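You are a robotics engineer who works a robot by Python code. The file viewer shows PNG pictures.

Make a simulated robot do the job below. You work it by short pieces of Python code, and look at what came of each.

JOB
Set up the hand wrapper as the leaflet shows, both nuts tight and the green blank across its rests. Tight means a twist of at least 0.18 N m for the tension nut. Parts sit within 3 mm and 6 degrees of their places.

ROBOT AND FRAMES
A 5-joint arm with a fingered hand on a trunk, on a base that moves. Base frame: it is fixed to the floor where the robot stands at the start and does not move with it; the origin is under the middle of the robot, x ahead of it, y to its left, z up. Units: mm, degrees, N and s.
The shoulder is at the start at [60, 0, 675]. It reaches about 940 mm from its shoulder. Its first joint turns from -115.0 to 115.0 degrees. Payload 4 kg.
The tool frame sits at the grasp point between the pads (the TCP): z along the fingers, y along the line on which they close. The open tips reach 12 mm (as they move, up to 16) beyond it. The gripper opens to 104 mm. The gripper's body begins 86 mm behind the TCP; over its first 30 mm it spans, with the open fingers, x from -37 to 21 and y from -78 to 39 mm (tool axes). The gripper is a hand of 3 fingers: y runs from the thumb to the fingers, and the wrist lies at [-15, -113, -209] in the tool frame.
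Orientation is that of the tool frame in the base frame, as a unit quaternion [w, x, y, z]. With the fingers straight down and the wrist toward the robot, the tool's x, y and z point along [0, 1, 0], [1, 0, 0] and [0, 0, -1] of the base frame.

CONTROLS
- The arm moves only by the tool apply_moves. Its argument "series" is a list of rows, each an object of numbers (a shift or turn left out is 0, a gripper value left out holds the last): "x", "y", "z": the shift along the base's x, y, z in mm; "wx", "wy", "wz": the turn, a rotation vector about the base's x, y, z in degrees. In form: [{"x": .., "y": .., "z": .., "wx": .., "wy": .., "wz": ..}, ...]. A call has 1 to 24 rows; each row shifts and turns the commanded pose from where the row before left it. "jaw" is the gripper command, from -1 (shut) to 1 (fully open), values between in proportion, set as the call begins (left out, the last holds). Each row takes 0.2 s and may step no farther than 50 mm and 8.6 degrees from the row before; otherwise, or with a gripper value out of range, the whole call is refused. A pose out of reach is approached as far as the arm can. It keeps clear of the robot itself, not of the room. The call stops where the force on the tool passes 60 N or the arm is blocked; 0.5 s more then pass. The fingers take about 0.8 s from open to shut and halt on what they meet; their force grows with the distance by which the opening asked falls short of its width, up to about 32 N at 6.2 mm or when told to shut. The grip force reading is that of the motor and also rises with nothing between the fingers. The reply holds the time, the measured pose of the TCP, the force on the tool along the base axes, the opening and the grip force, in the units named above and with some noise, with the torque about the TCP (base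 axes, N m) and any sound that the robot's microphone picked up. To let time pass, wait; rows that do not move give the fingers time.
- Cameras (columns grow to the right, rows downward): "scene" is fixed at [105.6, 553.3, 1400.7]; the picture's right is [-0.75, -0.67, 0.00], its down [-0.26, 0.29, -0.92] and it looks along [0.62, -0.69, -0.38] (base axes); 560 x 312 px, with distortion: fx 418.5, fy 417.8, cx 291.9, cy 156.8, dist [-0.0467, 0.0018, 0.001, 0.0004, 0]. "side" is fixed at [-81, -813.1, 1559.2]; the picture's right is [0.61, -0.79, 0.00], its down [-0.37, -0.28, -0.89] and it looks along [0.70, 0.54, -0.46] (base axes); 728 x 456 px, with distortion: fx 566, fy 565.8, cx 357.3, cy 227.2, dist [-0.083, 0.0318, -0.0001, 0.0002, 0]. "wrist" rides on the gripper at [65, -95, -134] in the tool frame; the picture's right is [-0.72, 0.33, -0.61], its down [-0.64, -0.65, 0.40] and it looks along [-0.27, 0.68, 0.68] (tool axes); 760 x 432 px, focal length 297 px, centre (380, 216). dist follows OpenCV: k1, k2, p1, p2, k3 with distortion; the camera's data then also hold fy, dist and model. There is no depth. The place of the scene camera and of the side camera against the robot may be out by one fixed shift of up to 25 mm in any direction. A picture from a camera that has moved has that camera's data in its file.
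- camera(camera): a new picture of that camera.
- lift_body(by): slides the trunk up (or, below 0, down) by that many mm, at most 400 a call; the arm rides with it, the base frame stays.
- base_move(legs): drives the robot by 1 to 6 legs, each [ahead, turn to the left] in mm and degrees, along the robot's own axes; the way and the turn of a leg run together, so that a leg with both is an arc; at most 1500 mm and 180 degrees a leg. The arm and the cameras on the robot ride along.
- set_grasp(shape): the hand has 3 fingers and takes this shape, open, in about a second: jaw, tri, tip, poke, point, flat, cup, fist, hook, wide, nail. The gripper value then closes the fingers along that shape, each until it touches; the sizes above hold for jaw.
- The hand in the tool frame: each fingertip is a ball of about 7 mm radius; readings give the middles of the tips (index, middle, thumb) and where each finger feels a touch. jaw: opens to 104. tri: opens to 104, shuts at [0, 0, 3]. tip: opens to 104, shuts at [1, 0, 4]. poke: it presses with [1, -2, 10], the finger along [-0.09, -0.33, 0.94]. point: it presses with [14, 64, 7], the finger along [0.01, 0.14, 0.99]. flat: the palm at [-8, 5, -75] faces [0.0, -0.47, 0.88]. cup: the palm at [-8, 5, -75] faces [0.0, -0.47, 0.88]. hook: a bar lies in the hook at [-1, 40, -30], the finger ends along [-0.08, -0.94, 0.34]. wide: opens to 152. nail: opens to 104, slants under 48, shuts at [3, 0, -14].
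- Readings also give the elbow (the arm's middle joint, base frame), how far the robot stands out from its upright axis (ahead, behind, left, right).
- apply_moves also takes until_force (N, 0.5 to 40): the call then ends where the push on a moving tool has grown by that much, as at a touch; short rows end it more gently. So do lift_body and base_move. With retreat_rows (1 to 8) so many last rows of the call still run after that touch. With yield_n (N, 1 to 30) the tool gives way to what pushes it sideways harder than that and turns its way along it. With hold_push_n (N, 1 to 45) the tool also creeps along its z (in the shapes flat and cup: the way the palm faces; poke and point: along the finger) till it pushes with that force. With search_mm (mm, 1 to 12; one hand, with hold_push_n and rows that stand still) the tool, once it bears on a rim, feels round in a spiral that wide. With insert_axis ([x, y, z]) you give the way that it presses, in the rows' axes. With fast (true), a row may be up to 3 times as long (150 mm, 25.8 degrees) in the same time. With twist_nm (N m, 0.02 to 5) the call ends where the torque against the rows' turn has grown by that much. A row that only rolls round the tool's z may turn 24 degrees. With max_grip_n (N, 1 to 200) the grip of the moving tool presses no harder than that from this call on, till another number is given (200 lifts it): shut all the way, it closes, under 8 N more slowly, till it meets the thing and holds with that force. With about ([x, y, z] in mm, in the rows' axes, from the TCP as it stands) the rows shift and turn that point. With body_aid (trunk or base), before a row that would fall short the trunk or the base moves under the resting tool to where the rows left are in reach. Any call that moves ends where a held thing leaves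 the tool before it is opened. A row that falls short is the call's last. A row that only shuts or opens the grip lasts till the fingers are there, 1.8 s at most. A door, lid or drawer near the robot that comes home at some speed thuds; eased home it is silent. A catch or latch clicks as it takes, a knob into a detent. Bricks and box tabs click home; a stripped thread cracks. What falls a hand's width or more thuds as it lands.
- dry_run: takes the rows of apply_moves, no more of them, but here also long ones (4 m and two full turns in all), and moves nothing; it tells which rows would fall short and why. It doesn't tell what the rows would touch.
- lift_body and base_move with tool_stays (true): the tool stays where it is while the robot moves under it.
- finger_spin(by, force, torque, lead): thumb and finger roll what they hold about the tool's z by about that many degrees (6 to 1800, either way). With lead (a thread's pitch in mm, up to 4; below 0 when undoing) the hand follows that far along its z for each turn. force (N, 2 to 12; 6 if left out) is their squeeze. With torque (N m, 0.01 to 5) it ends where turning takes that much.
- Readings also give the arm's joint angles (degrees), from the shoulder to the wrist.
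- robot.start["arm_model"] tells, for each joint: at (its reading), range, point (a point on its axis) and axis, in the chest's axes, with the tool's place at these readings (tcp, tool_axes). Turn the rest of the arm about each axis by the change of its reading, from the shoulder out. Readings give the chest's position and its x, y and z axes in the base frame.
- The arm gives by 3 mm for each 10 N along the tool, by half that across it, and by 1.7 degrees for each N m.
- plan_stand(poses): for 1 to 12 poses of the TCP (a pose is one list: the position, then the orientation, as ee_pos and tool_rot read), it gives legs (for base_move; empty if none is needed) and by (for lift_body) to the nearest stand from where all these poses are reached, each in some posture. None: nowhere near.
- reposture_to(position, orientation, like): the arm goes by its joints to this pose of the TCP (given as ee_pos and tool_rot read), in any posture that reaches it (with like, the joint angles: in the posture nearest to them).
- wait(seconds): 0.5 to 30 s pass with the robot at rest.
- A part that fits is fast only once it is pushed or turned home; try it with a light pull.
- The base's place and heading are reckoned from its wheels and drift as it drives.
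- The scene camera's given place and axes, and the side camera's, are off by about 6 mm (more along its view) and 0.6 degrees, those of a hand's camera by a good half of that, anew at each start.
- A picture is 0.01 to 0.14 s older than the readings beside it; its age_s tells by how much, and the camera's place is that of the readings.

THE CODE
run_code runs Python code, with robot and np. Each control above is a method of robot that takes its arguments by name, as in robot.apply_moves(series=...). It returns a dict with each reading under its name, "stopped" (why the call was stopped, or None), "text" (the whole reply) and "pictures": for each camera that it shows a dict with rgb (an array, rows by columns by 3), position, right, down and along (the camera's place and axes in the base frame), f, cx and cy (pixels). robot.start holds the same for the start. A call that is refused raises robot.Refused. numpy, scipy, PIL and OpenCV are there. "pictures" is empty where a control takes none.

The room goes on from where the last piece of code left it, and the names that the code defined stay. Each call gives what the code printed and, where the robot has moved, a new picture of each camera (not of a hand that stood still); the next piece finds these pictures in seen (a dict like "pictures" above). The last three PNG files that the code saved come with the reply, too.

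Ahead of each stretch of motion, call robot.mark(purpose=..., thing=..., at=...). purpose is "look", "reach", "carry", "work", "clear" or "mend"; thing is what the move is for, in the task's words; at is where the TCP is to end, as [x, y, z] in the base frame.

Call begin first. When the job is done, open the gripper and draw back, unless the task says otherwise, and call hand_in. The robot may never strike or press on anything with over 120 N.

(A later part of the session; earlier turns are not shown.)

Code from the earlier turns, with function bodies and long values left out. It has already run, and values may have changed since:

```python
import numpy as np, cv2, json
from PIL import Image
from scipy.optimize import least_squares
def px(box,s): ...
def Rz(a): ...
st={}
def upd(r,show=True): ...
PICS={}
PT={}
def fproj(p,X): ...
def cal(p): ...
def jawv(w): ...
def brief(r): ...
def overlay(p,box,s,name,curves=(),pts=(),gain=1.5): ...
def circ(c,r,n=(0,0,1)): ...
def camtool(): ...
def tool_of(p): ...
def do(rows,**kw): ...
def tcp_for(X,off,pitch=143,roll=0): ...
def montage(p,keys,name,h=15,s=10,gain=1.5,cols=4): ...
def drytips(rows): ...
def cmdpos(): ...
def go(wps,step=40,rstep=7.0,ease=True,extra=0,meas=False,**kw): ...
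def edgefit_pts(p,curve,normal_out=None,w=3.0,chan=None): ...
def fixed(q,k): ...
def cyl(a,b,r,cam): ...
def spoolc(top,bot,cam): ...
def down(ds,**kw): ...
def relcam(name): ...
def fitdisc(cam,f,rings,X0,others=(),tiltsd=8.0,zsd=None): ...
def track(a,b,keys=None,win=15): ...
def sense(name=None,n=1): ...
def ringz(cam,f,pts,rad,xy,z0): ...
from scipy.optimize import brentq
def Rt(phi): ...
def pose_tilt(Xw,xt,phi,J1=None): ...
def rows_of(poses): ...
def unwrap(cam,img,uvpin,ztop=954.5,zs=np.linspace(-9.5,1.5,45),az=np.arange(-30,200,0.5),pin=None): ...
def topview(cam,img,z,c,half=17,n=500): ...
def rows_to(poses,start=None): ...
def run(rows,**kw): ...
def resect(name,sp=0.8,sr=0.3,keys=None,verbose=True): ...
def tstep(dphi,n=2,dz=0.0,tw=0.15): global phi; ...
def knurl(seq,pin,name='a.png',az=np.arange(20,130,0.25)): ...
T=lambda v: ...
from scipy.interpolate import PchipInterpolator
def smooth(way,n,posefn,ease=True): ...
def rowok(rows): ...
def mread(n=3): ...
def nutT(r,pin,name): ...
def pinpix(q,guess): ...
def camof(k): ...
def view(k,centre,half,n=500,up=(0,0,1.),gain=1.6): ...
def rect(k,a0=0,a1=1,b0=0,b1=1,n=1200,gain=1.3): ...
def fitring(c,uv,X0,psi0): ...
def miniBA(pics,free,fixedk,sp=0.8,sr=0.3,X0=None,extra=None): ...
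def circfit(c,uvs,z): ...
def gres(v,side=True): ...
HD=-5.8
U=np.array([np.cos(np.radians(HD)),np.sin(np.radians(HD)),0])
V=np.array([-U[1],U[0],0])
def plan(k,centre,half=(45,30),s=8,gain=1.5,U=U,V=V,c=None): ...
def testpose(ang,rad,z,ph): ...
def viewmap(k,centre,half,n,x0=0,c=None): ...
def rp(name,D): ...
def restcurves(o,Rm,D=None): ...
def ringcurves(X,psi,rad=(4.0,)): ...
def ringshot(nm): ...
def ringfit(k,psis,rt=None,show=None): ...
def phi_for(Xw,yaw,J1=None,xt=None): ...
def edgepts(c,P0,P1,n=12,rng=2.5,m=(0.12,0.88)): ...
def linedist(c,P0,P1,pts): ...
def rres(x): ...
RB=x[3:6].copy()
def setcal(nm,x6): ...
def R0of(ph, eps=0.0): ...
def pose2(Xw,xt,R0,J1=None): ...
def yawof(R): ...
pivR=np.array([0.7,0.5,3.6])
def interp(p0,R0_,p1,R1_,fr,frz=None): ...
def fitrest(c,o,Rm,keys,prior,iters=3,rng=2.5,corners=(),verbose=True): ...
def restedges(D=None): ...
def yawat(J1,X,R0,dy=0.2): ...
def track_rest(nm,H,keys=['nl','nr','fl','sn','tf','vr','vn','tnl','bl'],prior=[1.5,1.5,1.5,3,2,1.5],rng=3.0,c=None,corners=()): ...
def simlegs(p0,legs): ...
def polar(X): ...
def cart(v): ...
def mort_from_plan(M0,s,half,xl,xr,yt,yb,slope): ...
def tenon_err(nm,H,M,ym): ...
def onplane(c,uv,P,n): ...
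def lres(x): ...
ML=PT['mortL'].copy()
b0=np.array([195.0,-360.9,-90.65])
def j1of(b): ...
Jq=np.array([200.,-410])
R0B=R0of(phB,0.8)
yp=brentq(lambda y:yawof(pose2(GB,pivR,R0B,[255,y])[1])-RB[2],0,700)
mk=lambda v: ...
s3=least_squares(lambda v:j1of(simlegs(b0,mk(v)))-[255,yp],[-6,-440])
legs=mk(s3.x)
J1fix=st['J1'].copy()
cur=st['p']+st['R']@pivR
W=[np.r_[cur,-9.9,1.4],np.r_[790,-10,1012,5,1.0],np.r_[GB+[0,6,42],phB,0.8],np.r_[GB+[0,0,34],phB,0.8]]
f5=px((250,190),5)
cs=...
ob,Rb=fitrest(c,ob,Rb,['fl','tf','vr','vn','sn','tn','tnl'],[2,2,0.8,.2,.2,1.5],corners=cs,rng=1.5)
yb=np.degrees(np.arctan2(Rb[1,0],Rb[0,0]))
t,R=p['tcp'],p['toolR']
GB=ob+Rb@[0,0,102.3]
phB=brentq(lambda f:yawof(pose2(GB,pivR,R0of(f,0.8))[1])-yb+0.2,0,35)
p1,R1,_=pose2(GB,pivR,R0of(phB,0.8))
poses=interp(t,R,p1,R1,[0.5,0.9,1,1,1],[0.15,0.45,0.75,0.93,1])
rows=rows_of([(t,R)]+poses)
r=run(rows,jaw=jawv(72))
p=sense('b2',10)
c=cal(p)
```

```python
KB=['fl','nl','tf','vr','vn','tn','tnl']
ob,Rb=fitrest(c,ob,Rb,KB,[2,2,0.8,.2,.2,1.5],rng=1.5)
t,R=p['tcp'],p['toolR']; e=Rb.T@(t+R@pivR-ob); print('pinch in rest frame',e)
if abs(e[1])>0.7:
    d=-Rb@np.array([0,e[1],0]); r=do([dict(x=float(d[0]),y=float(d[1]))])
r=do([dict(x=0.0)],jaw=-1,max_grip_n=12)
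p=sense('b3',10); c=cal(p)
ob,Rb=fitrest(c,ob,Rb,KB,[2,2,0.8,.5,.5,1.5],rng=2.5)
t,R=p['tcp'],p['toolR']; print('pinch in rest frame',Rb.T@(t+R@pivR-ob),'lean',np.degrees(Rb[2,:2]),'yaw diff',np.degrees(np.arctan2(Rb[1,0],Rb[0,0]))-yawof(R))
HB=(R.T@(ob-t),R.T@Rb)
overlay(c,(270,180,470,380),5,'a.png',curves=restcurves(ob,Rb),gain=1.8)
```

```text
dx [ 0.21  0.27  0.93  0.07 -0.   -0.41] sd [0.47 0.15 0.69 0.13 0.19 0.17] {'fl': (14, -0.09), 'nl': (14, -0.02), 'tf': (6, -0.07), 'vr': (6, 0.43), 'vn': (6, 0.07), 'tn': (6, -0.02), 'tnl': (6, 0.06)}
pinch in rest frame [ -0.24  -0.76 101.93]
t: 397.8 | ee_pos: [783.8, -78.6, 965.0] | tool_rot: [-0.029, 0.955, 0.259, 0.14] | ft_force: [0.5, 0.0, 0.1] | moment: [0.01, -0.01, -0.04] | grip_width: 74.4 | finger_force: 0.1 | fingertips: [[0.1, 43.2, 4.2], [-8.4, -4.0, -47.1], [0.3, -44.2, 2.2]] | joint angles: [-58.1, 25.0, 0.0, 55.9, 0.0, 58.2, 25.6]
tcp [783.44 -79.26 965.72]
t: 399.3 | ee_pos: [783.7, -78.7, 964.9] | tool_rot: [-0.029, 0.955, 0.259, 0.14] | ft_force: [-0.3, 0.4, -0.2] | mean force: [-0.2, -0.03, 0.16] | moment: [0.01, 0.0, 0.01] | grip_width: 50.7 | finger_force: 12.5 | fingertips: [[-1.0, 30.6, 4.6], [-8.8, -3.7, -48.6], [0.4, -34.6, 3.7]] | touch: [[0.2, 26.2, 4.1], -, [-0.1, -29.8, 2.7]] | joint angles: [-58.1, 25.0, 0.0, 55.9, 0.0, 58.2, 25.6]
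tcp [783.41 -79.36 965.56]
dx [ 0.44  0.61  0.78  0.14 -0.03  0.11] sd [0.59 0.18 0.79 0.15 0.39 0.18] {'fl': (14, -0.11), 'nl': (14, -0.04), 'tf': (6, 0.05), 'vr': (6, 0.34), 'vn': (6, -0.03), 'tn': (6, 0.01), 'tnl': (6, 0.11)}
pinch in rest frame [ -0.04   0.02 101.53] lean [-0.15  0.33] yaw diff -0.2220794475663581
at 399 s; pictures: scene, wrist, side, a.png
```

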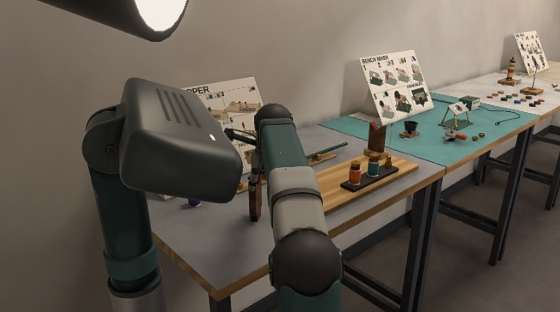

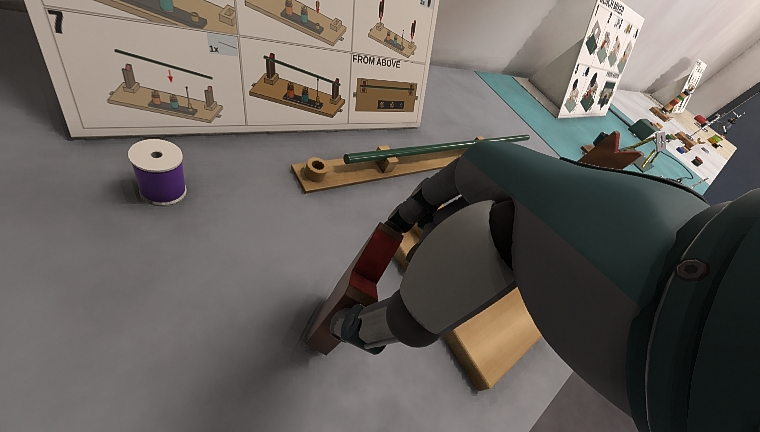

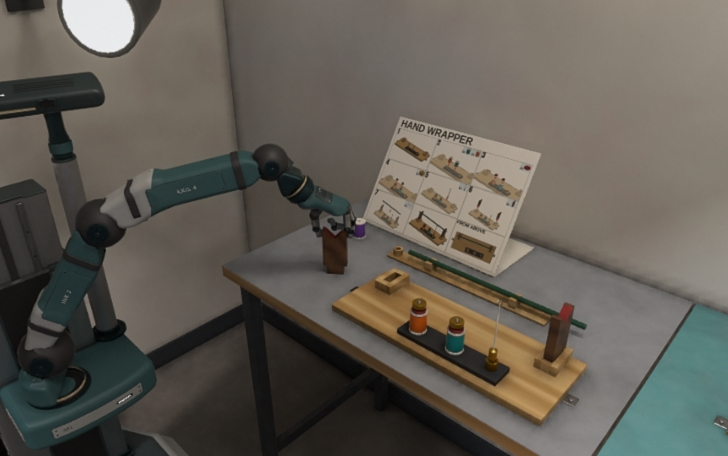

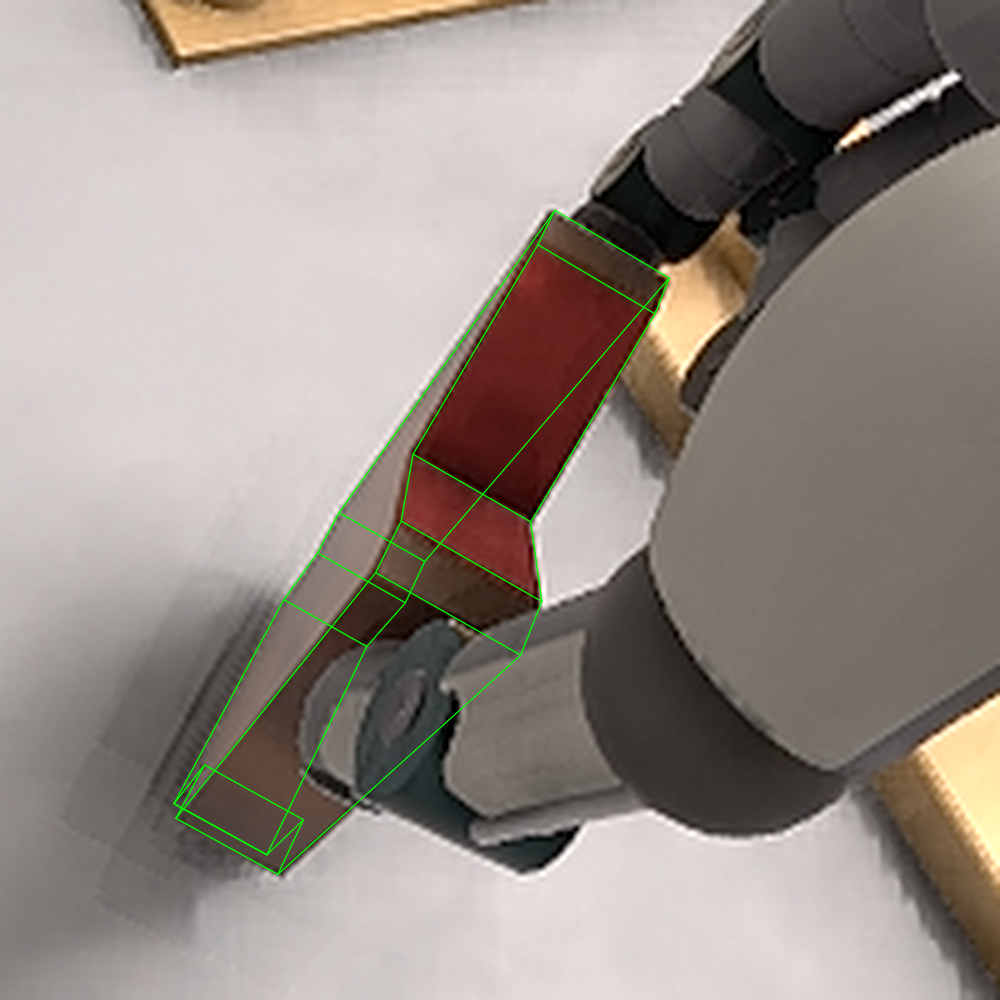

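```python
R0B=Rz(-yawof(st['R']))@st['R']
ML=PT['mortL']+[-1,0,0]
yq=brentq(lambda y:yawat([200,y],ML+[0,0,102],R0B,dy=-0.1)-HD,-600,-300); print('J1 y',yq)
hq=-85.0; dq=ML[:2]-[200,yq]; relang=np.degrees(np.arctan2(dq[1],dq[0]))-hq; rq=np.linalg.norm(dq); print(relang,rq)
cur=st['p']+st['R']@pivR; a0_,r0_,z0_=polar(cur); a1_=st['hd']+relang; z1_=899.3+102+21
W=[[a0_,r0_,z0_],[a0_,r0_-1,z0_+14],[a0_+4,r0_-10,z0_+36],[a0_+18,rq+8,z1_-4],[a1_,rq,z1_]]
Wc=[np.r_[cart(v),0] for v in W]
s=np.r_[0,np.cumsum(np.linalg.norm(np.diff(np.array(Wc),axis=0),axis=1)**0.75)]; f=PchipInterpolator(s,np.array(W)); u=np.arange(1,18)/17; u=0.6*u+0.4*(3*u**2-2*u**3)
poses=[pose2(cart(f(v*s[-1])),pivR,R0B) for v in u]
rows=rows_to(poses,start=(st['p'].copy(),st['R'].copy()))
robot.mark(purpose='carry',thing='rest',at=[float(v) for v in ML+[0,0,85]])
if rowok(rows):
    r=run(rows)
    if r:
        p=sense('b4',8); HB=track_rest('b4',HB,keys=KB+['bl','sn'],prior=[1,1,1,2,1,1.5],rng=2.5)
```

```text
J1 y -414.33013440976515
102.18356897762163 622.6120645392834
n 17 max step 35.7 mm 3.2 deg
t: 403.2 | ee_pos: [879.2, 365.8, 1025.4] | tool_rot: [-0.076, 0.802, 0.579, 0.124] | ft_force: [0.4, 0.0, -1.2] | moment: [0.01, -0.03, 0.01] | grip_width: 48.9 | finger_force: 11.6 | fingertips: [[-1.3, 31.3, 4.6], [-8.8, -3.6, -57.5], [-1.1, -34.4, 2.9]] | touch: [[-1.6, 26.5, 3.7], -, [-1.0, -29.3, 3.4]] | joint angles: [-99.5, 21.3, 0.0, 51.2, 0.0, 66.2, 25.8]
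tcp [ 878.19  364.79 1024.89]
dx [ 0.1  -0.93  0.16 -0.25 -0.12 -0.54] sd [0.27 0.15 0.44 0.13 0.14 0.22] {'fl': (6, 0.96), 'nl': (14, 0.08), 'tf': (6, -0.13), 'vr': (6, -0.21), 'vn': (6, 0.09), 'tn': (6, 0.02), 'tnl': (6, -0.14), 'bl': (6, -0.17), 'sn': (5, -0.01)}
rest up (along,across) deg [-0.15 -0.3 ] pinch in rest [ -0.15   0.95 101.37] rest yaw - tool yaw -0.7589447775794191
at 403 s; pictures: scene, wrist, side, a.png
```

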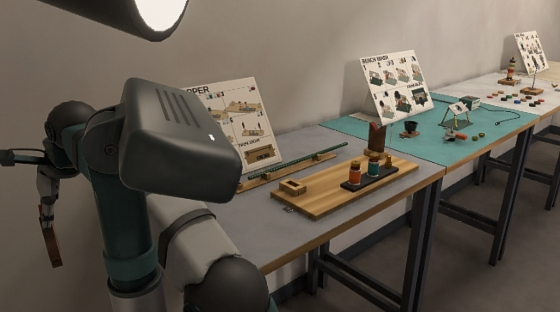

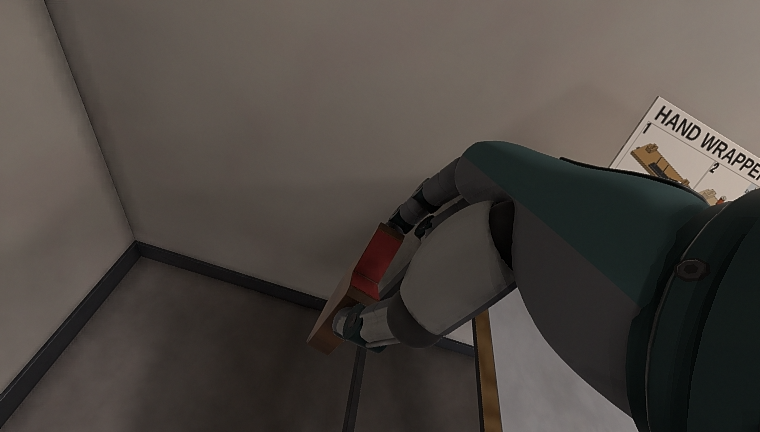

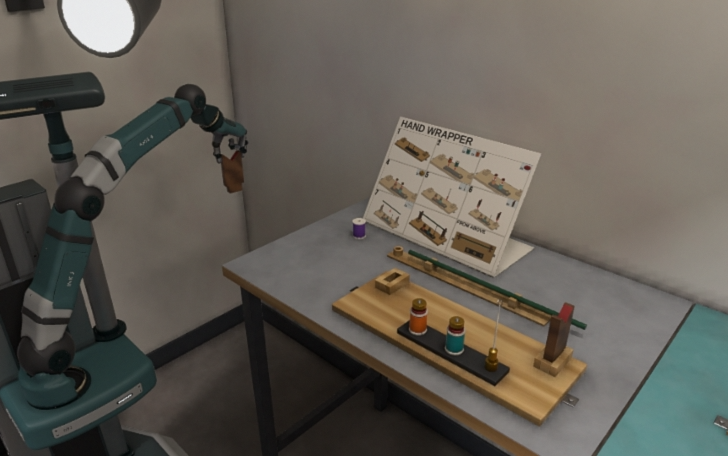

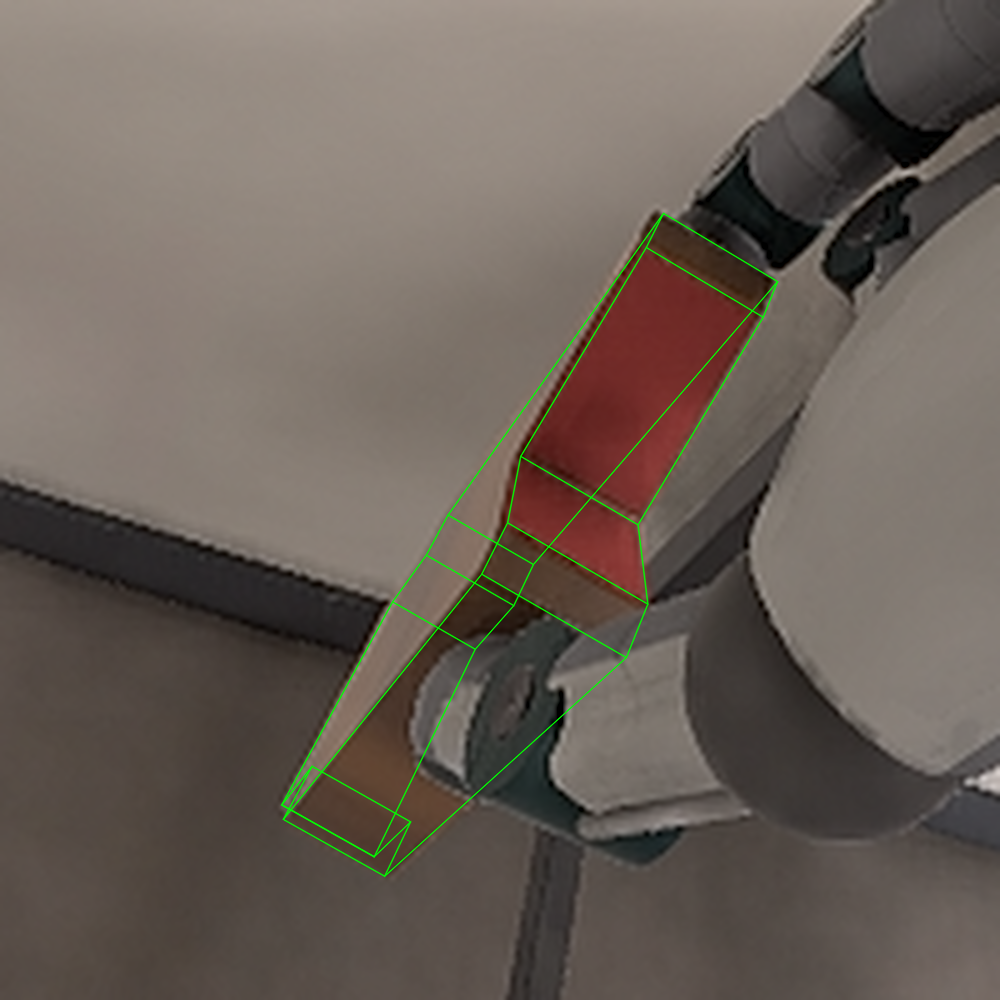

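```python
ML=np.array([793.6,-231.2,899.2])
yq=brentq(lambda y:yawat([198,y],ML+[0,0,102],R0B,dy=-0.4)+6.4,-600,-300); print('J1 y',yq)
b0=np.r_[st['chest'][:2],st['hd']]
mk=lambda v:[[float(v[0]),float(v[2])],[float(v[1]),float(hq-b0[2]-v[2])]]
s3=least_squares(lambda v:np.r_[j1of(simlegs(b0,mk(v)))-[198,yq],v[2]*5],[540,190,0]); legs=mk(s3.x); legs[0][1]=0.0 if abs(legs[0][1])<0.05 else legs[0][1]; print(b0,legs,simlegs(b0,legs))
r=robot.base_move(legs=legs); upd(r); J1fix=st['J1'].copy(); print(J1fix)
p=sense('b5',10); HB=track_rest('b5',HB,keys=KB+['bl','sn'],prior=[1,1,1,2,1,1.5],rng=2.5)
c=cal(p); Image.fromarray(plan('b5',ML,half=(70,50),s=6,c=c)).save('b.png')
```

```text
J1 y -411.97972172397
[266.9  376.   -97.59] [[525.6782311387071, 0.0], [207.60745331699295, 12.591235655139272]] [ 192.77 -352.21  -85.  ]
t: 407.8
ee_pos: [790.7, -233.2, 1024.7]
tool_rot: [-0.091, 0.736, 0.661, 0.116]
ft_force: [0.3, 0.2, -1.1]
moment: [-0.03, -0.02, 0.01]
grip_width: 48.8
finger_force: 12.1
shape: tip
fingertips: [[-1.3, 31.3, 4.6], [-8.8, -3.6, -57.5], [-1.1, -34.4, 2.9]]
touch: [[-0.4, 27.2, 4.1], -, [-0.5, -30.3, 2.3]]
joint angles: [-99.6, 21.3, 0.0, 51.2, 0.0, 66.3, 26.0]
elbow: [346.9, -374.4, 1079.1]
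trunk travel left (down, up): [-287.0, 703.0]
robot x, y, heading: [189.8, -353.5, -85.5]
stands out: [286.0, 286.0, 660.0, 326.0]
chest position: [190.3, -355.4, 774.2]
chest axes: [[0.0818, -0.9967, 0.0], [0.9967, 0.0818, -0.0002], [0.0002, 0.0001, 1.0]]
[ 195.21 -415.2 ]
dx [-0.29  0.19  0.48 -0.28  0.02  0.38] sd [0.29 0.14 0.47 0.12 0.15 0.18] {'fl': (14, 0.12), 'nl': (14, -0.03), 'tf': (6, -0.07), 'vr': (6, 0.13), 'vn': (6, 0.01), 'tn': (6, 0.01), 'tnl': (6, 0.01), 'bl': (6, 0.11), 'sn': (6, 0.09)}
rest up (along,across) deg [-0.07 -0.2 ] pinch in rest [  0.15   0.77 100.9 ] rest yaw - tool yaw -0.3709774207063292
at 408 s; pictures: scene, wrist, side, a.png, b.png
```

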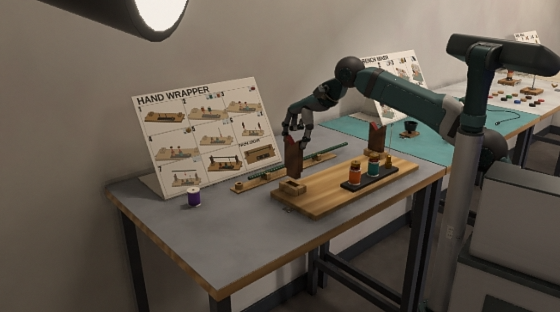

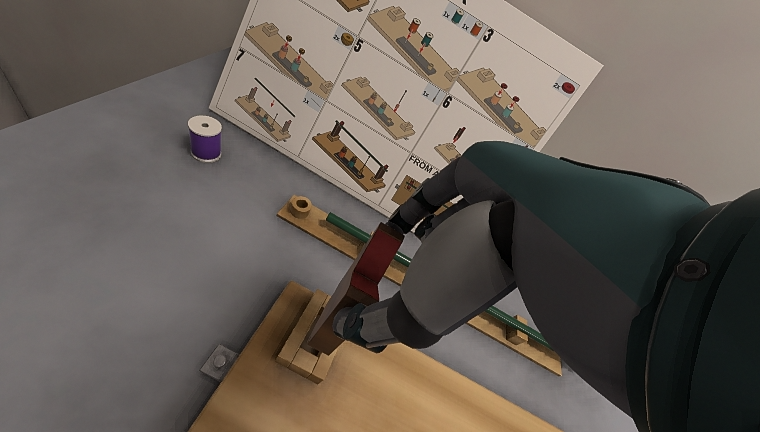

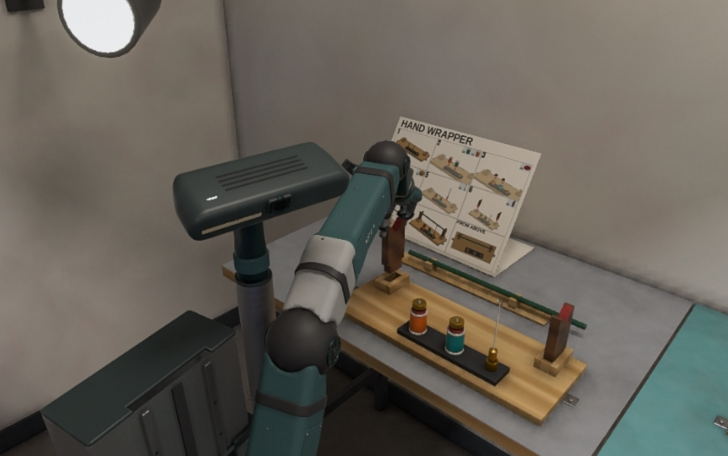

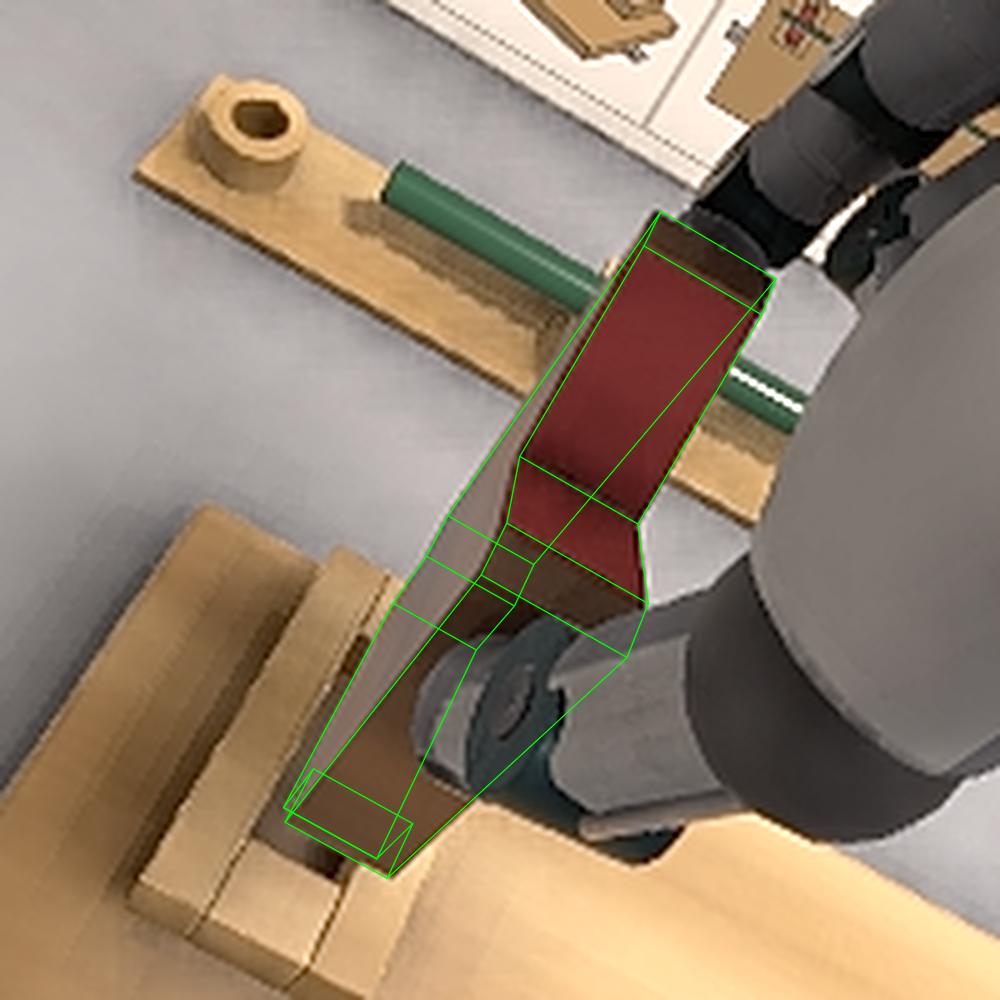

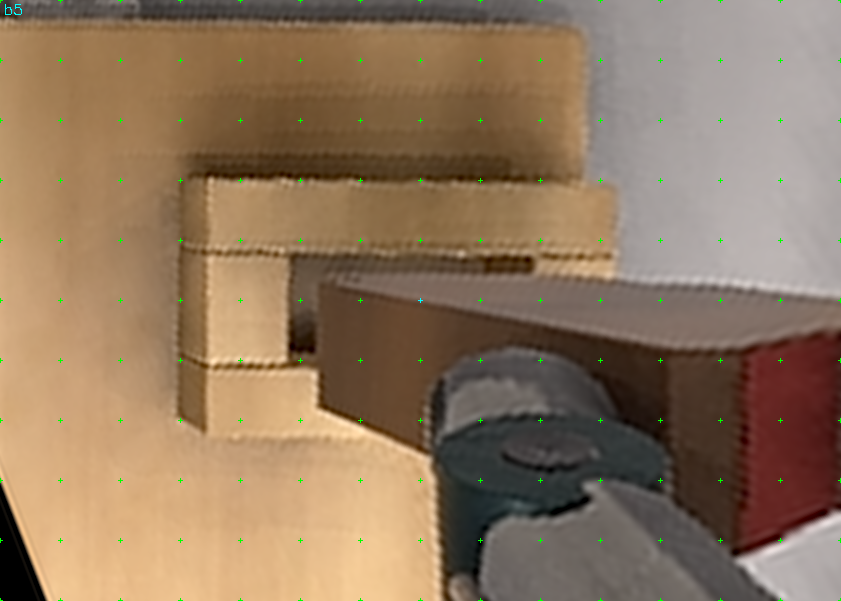

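```python
M,ym=mort_from_plan(ML,6,(70,50),290,535,254.3,367,-0.6)
e,dy,o,Rm=tenon_err('b5',HB,M,ym)
d=Rz(ym)@np.array([-e[0],-e[1],4.5-e[2]])
cur=st['p']+st['R']@pivR
p1,R1,_=pose2(cur+d,pivR,Rz(-yawof(st['R']))@st['R']); print('yaw after',yawof(R1)-yawof(st['R']))
rows=[dict(x=float(d[0]*f),y=float(d[1]*f),z=float(d[2]*g)) for f,g in zip([0.5,0.4,0.1,0],[0.3,0.4,0.22,0.08])]
r=run(rows)
p=sense('b6',12); HB=track_rest('b6',HB,keys=KB+['bl','sn'],prior=[.7,.7,.5,1,.7,1],rng=2.0)
c=cal(p); Image.fromarray(plan('b6',M,half=(45,30),s=12,c=c)).save('b.png')
```

```text
size 40.833333333333336 18.78333333333333
tenon-mortise (along,across,up) [-1.69 -0.9  22.18] yaw err -0.25 lean deg [-0.07 -0.2 ]
yaw after 0.0021290023961331173
t: 409.1 | ee_pos: [791.6, -233.1, 1007.9] | tool_rot: [-0.091, 0.736, 0.661, 0.116] | ft_force: [-1.2, 0.0, -0.7] | moment: [0.01, -0.01, 0.0] | grip_width: 48.8 | finger_force: 12.3 | fingertips: [[-1.3, 31.3, 4.6], [-8.8, -3.6, -57.5], [-1.1, -34.4, 2.9]] | touch: [[-0.9, 26.9, 4.1], -, [-1.1, -29.3, 2.9]] | joint angles: [-99.6, 20.1, 0.0, 56.1, 0.0, 62.6, 26.0]
tcp [ 791.45 -233.42 1007.59]
dx [-0.24  0.03  0.24  0.16  0.27  0.05] sd [0.23 0.13 0.39 0.15 0.13 0.18] {'fl': (14, 0.12), 'nl': (14, -0.18), 'tf': (5, -0.12), 'vr': (6, 0.13), 'vn': (6, -0.03), 'tn': (6, 0.01), 'tnl': (6, -0.45), 'bl': (6, 0.68), 'sn': (6, 0.11)}
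rest up (along,across) deg [ 0.23 -0.36] pinch in rest [  0.4    0.73 100.66] rest yaw - tool yaw -0.3242989934886715
at 409 s; pictures: scene, wrist, side, a.png, b.png
```

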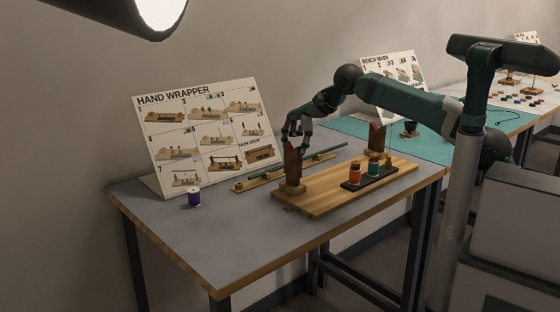

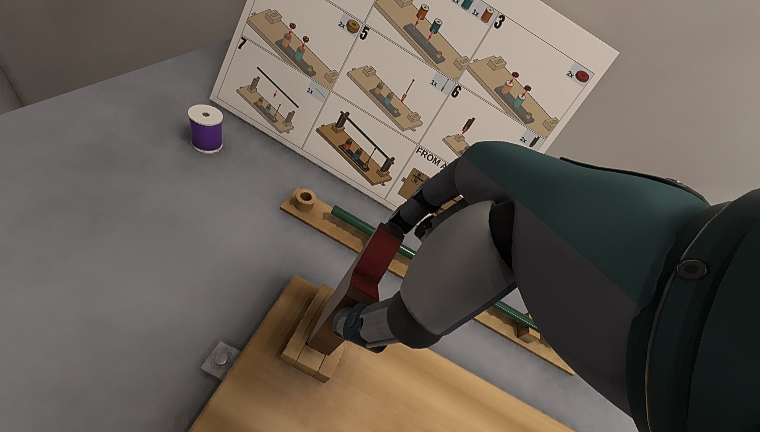

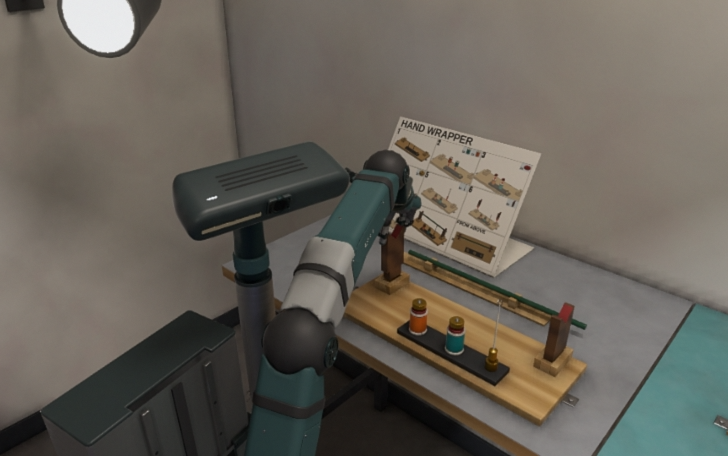

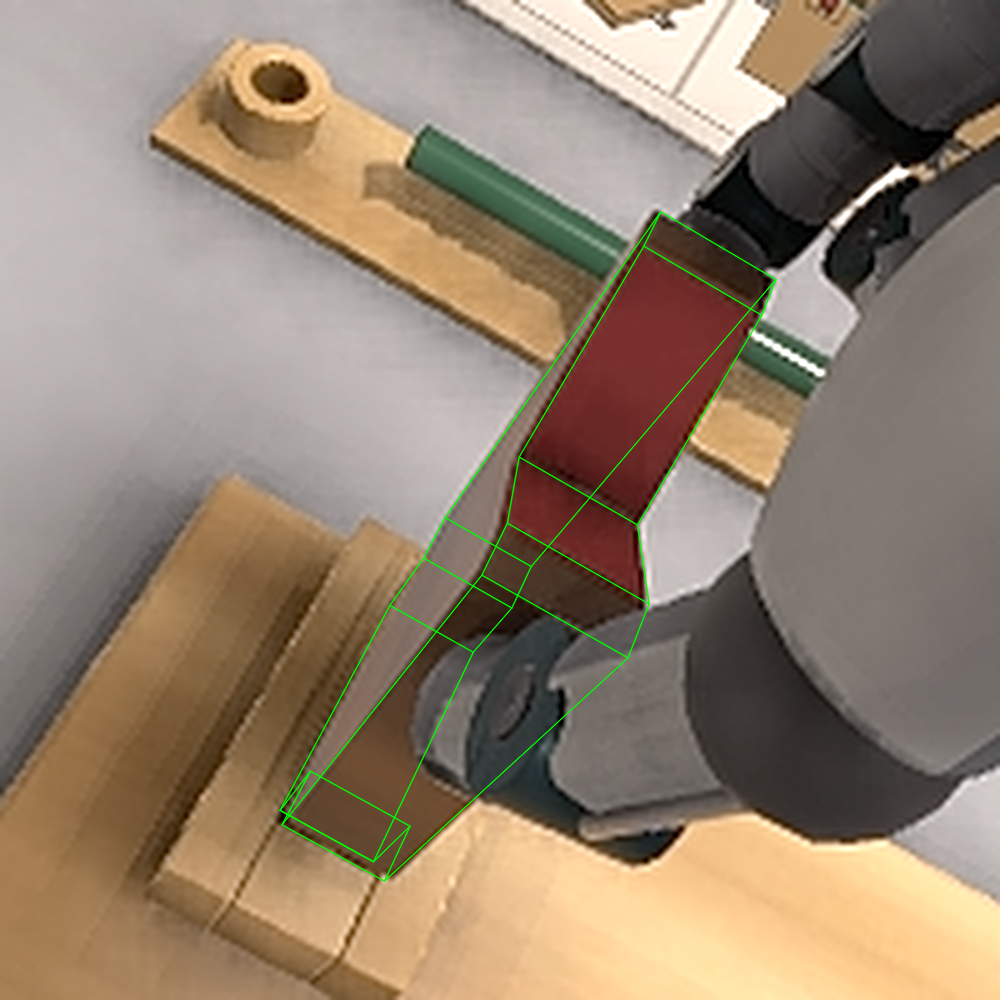

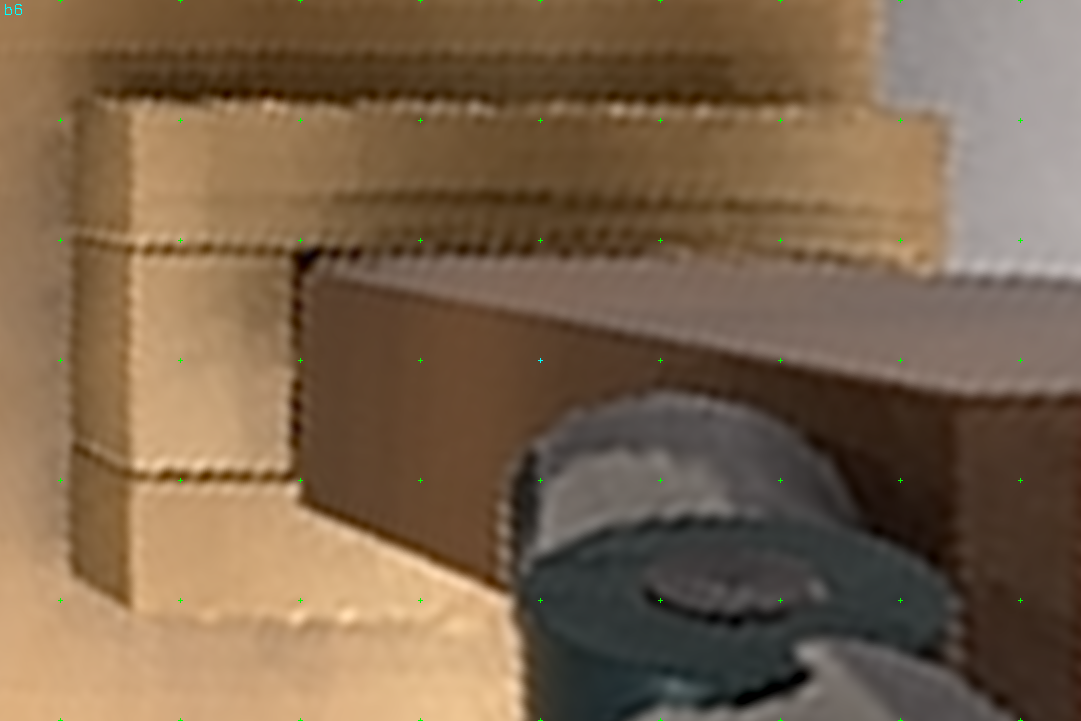

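```python
HB5=track_rest('b5',HB,keys=KB+['bl','sn'],prior=[1,1,.5,2,1,1.5],rng=2.0)
M2,ym2=mort_from_plan(M,12,(45,30),293,783,253.6,480,-0.75)
e,dy,o,Rm=tenon_err('b6',HB5,M2,ym2)
q=PICS['b6']; c=cal(q)
# direct: near shoulder edge and left bottom edge, from the plan view, at the known heights
h=q['tcp'][2]+(q['toolR']@pivR)[2]-101.6-M2[2]; print('height',h)
def back(ax,ay,z):
    P=M+(ax/12-45)*U+(30-ay/12)*V; o_=c['position']; X=o_+(P-o_)*(M2[2]+z-o_[2])/(P[2]-o_[2]); return Rz(-ym2)@(X-M2)
print('shoulder L',back(303,270,h+21.1),'shoulder R',back(301,499,h+21.1),'bottom edge',back(345,257,h),back(700,262,h))
```

```text
dx [ 0.16  0.03 -0.14 -0.19 -0.26  0.03] sd [0.23 0.13 0.37 0.12 0.15 0.17] {'fl': (14, 0.01), 'nl': (14, -0.06), 'tf': (6, 0.18), 'vr': (6, 0.22), 'vn': (6, -0.03), 'tn': (6, -0.05), 'tnl': (6, 0.05), 'bl': (6, 0.11), 'sn': (6, 0.0)}
rest up (along,across) deg [-0.06 -0.18] pinch in rest [  0.23   0.71 100.8 ] rest yaw - tool yaw -0.29127435238005095
size 40.833333333333336 18.866666666666667
tenon-mortise (along,across,up) [-0.12  1.21  4.36] yaw err 0.06 lean deg [-0.03 -0.17]
height 3.5574672393147466
shoulder L [-27.57   9.3   24.66] shoulder R [-27.49  -7.94  24.66] bottom edge [-17.39   9.14   3.56] [11.79  9.11  3.56]
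at 409 s; pictures: a.png
```

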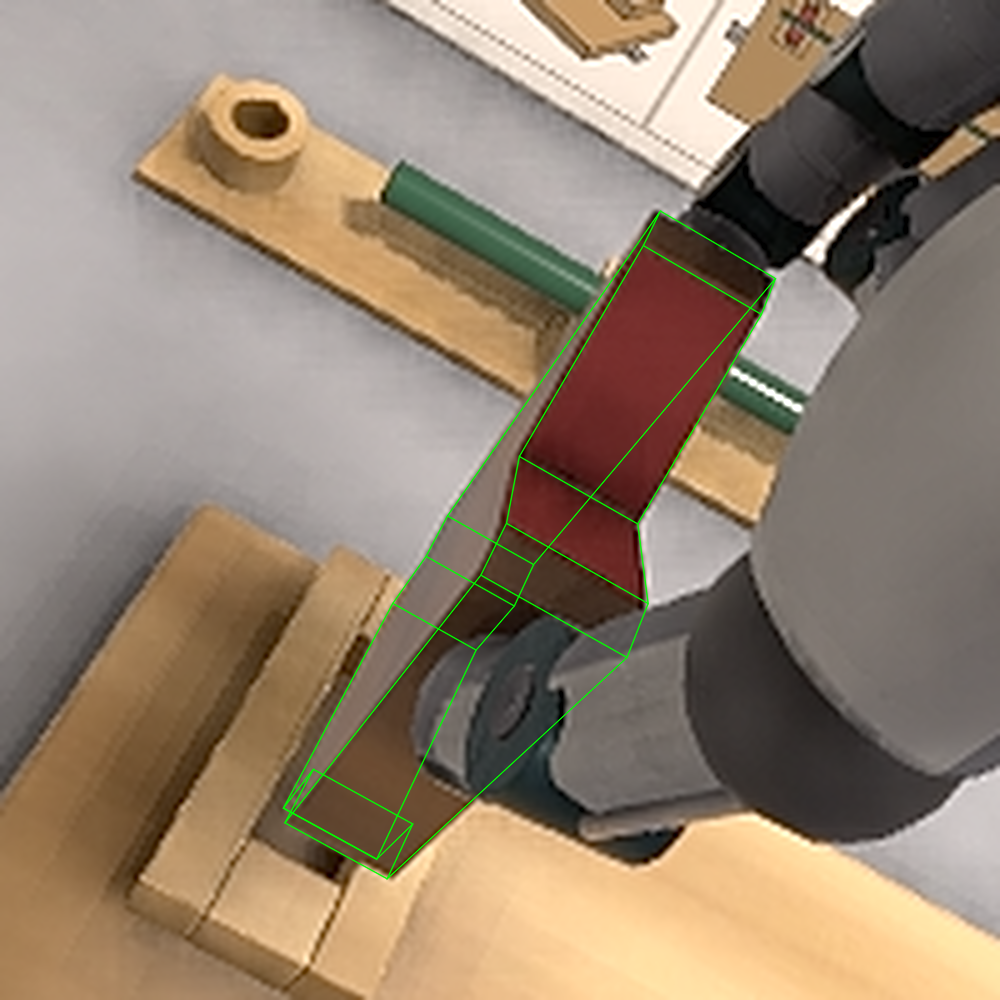

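```python
d=Rz(ym2)@np.array([-0.1,-0.8,0])
rows=[dict(x=float(d[0]),y=float(d[1]),z=-0.6)]+[dict(z=-1.2)]*4+[dict(z=-2.5)]*11
r=do(rows,until_force=3)
p=sense('b7',12); c=cal(p); q=p
overlay(c,(250,180,450,380),5,'a.png',curves=restcurves(q['tcp']+q['toolR']@HB5[0],q['toolR']@HB5[1]),gain=1.6); print('rest z',(q['tcp']+q['toolR']@HB5[0])[2])
```

```text
t: 412.6 | ee_pos: [792.1, -233.9, 981.2] | tool_rot: [-0.09, 0.736, 0.661, 0.116] | ft_force: [0.6, 0.6, 2.2] | moment: [0.02, 0.0, -0.04] | grip_width: 48.8 | finger_force: 11.9 | fingertips: [[-1.3, 31.3, 4.6], [-8.8, -3.6, -57.5], [-1.1, -34.1, 3.0]] | touch: [[-1.0, 27.2, 4.4], -, [-1.0, -28.7, 2.6]] | joint angles: [-99.5, 18.4, 0.0, 62.7, 0.0, 57.7, 26.0] | stopped in row 15: the force on the tool changed by as much as was asked; the commanded pose now lies on the row's line, as far along as the tool got
tcp [ 792.09 -234.35  982.14]
rest z 878.101160252059
at 413 s; pictures: scene, wrist, side, a.png
```

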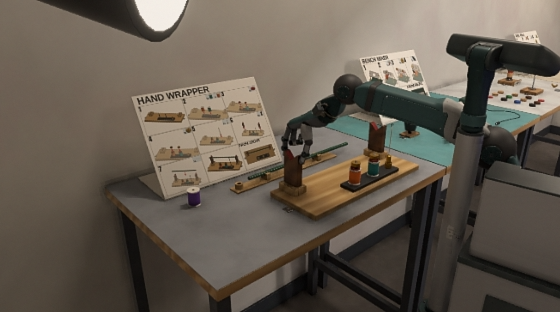

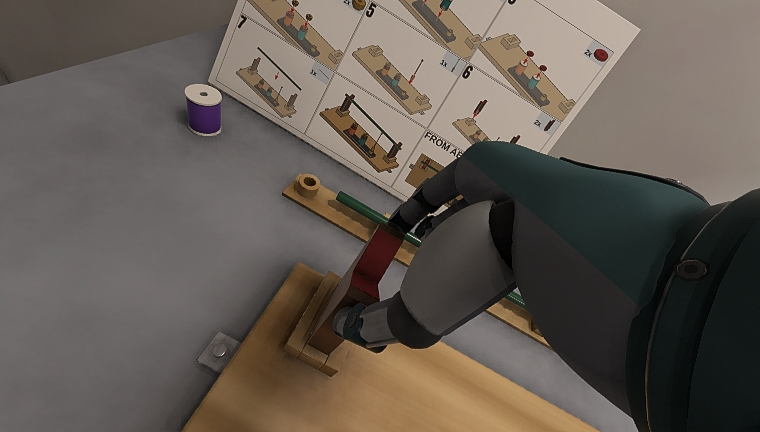

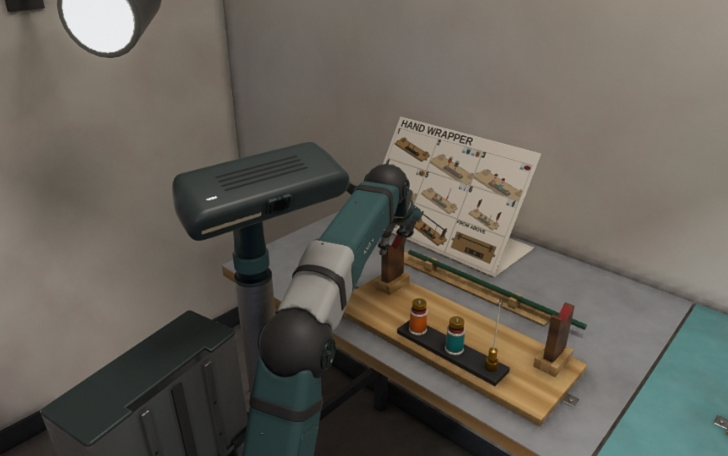

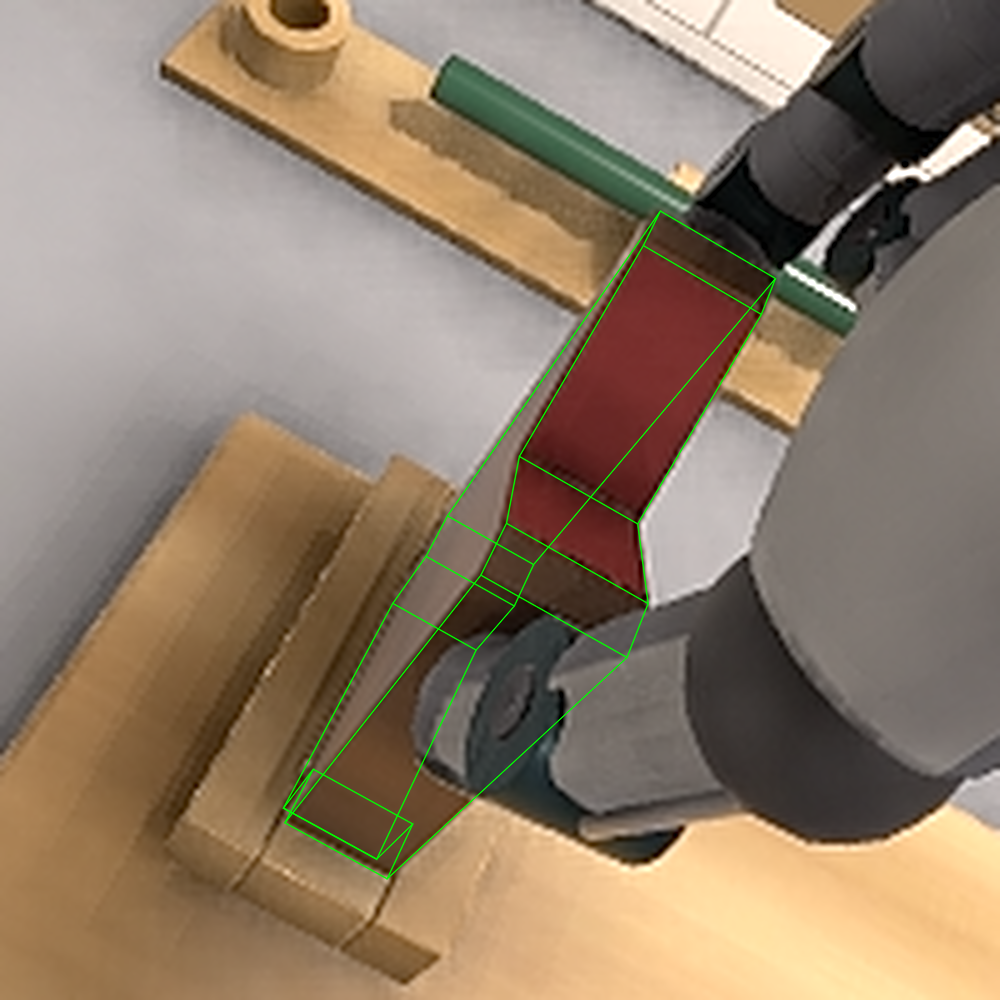

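```python
robot.mark(purpose='work',thing='rest',at=[float(v) for v in st['p']])
r=do([dict(z=-1.5)]*6,until_force=8,max_grip_n=20)
p=sense('b8',8); print('rest z',(p['tcp']+p['toolR']@HB5[0])[2])
robot.mark(purpose='clear',thing='rest',at=[float(v) for v in st['p']+[0,0,85]])
r=do([dict(z=0.5),dict(z=0.0)],jaw=jawv(78),max_grip_n=12)
r=robot.lift_body(by=85); upd(r,False); brief(r)
r=robot.set_grasp(shape='jaw'); upd(r,False); brief(r)
p=sense('k0',12); c=cal(p); J1fix=st['J1'].copy()
oL,RL=fitrest(c,PICS['b8']['tcp']+PICS['b8']['toolR']@HB5[0],Rz(ym2),['fl','nl','tf','vr','vn','tn'],[1.5,1.5,1,1,1,1.5],rng=3); print(oL,np.degrees(RL[:2,2]),np.degrees(np.arctan2(RL[1,0],RL[0,0])))
overlay(c,(230,230,400,400),5,'a.png',curves=restcurves(oL,RL),gain=1.6)
```

```text
t: 414.2 | ee_pos: [791.0, -234.5, 982.1] | tool_rot: [-0.089, 0.735, 0.662, 0.116] | ft_force: [0.0, 1.0, 2.4] | moment: [0.0, -0.05, 0.0] | grip_width: 45.7 | finger_force: 20.1 | fingertips: [[-1.3, 31.3, 4.6], [-8.8, -3.6, -57.5], [0.1, -32.2, 2.1]] | touch: [[-1.5, 28.0, 4.4], -, [-0.5, -27.9, 3.0]] | joint angles: [-99.5, 18.2, 0.0, 63.1, 0.0, 57.4, 25.9] | stopped in row 6: the force on the tool changed by as much as was asked; the commanded pose now lies on the row's line, as far along as the tool got
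tcp [ 790.49 -234.88  982.02]
rest z 877.9815075822073
t: 415.4 | ee_pos: [791.6, -234.6, 980.1] | tool_rot: [-0.089, 0.736, 0.662, 0.114] | ft_force: [-0.8, 0.1, 0.5] | moment: [0.03, -0.01, 0.0] | grip_width: 80.2 | finger_force: 0.0 | fingertips: [[0.1, 46.2, 4.4], [-9.3, -2.9, -48.2], [0.0, -47.3, 3.2]] | joint angles: [-99.5, 18.2, 0.0, 63.2, 0.0, 57.4, 25.9]
tcp [ 791.5  -235.35  981.02]
t: 417.0 | ee_pos: [792.2, -235.5, 1065.6] | tool_rot: [-0.089, 0.736, 0.662, 0.114] | ft_force: [0.2, -0.7, 0.5] | moment: [-0.01, -0.01, 0.01] | grip_width: 80.2 | finger_force: 0.0 | fingertips: [[0.1, 46.2, 4.4], [-9.3, -2.9, -48.2], [0.0, -47.3, 3.2]] | joint angles: [-99.5, 18.2, 0.0, 63.2, 0.0, 57.4, 25.9]
t: 417.9 | ee_pos: [792.1, -235.5, 1065.9] | tool_rot: [-0.089, 0.736, 0.662, 0.114] | ft_force: [-0.1, 0.0, -0.3] | moment: [0.03, 0.01, 0.02] | grip_width: 95.2 | finger_force: 0.1 | fingertips: [[5.3, 58.4, 2.9], [-10.0, 54.0, 4.7], [0.0, -58.6, 1.5]] | joint angles: [-99.5, 18.2, 0.0, 63.1, 0.0, 57.5, 25.9]
dx [ 0.74 -0.44 -0.15  0.84  0.19 -0.57] sd [0.48 0.17 0.88 0.27 0.64 0.24] {'fl': (14, 0.16), 'nl': (14, -0.11), 'tf': (6, 0.12), 'vr': (6, -0.04), 'vn': (6, -0.28), 'tn': (4, -0.05)}
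[ 791.71 -232.78  877.85] [ 0.09 -0.85] -7.122043818417686
at 418 s; pictures: scene, wrist, side, a.png
```

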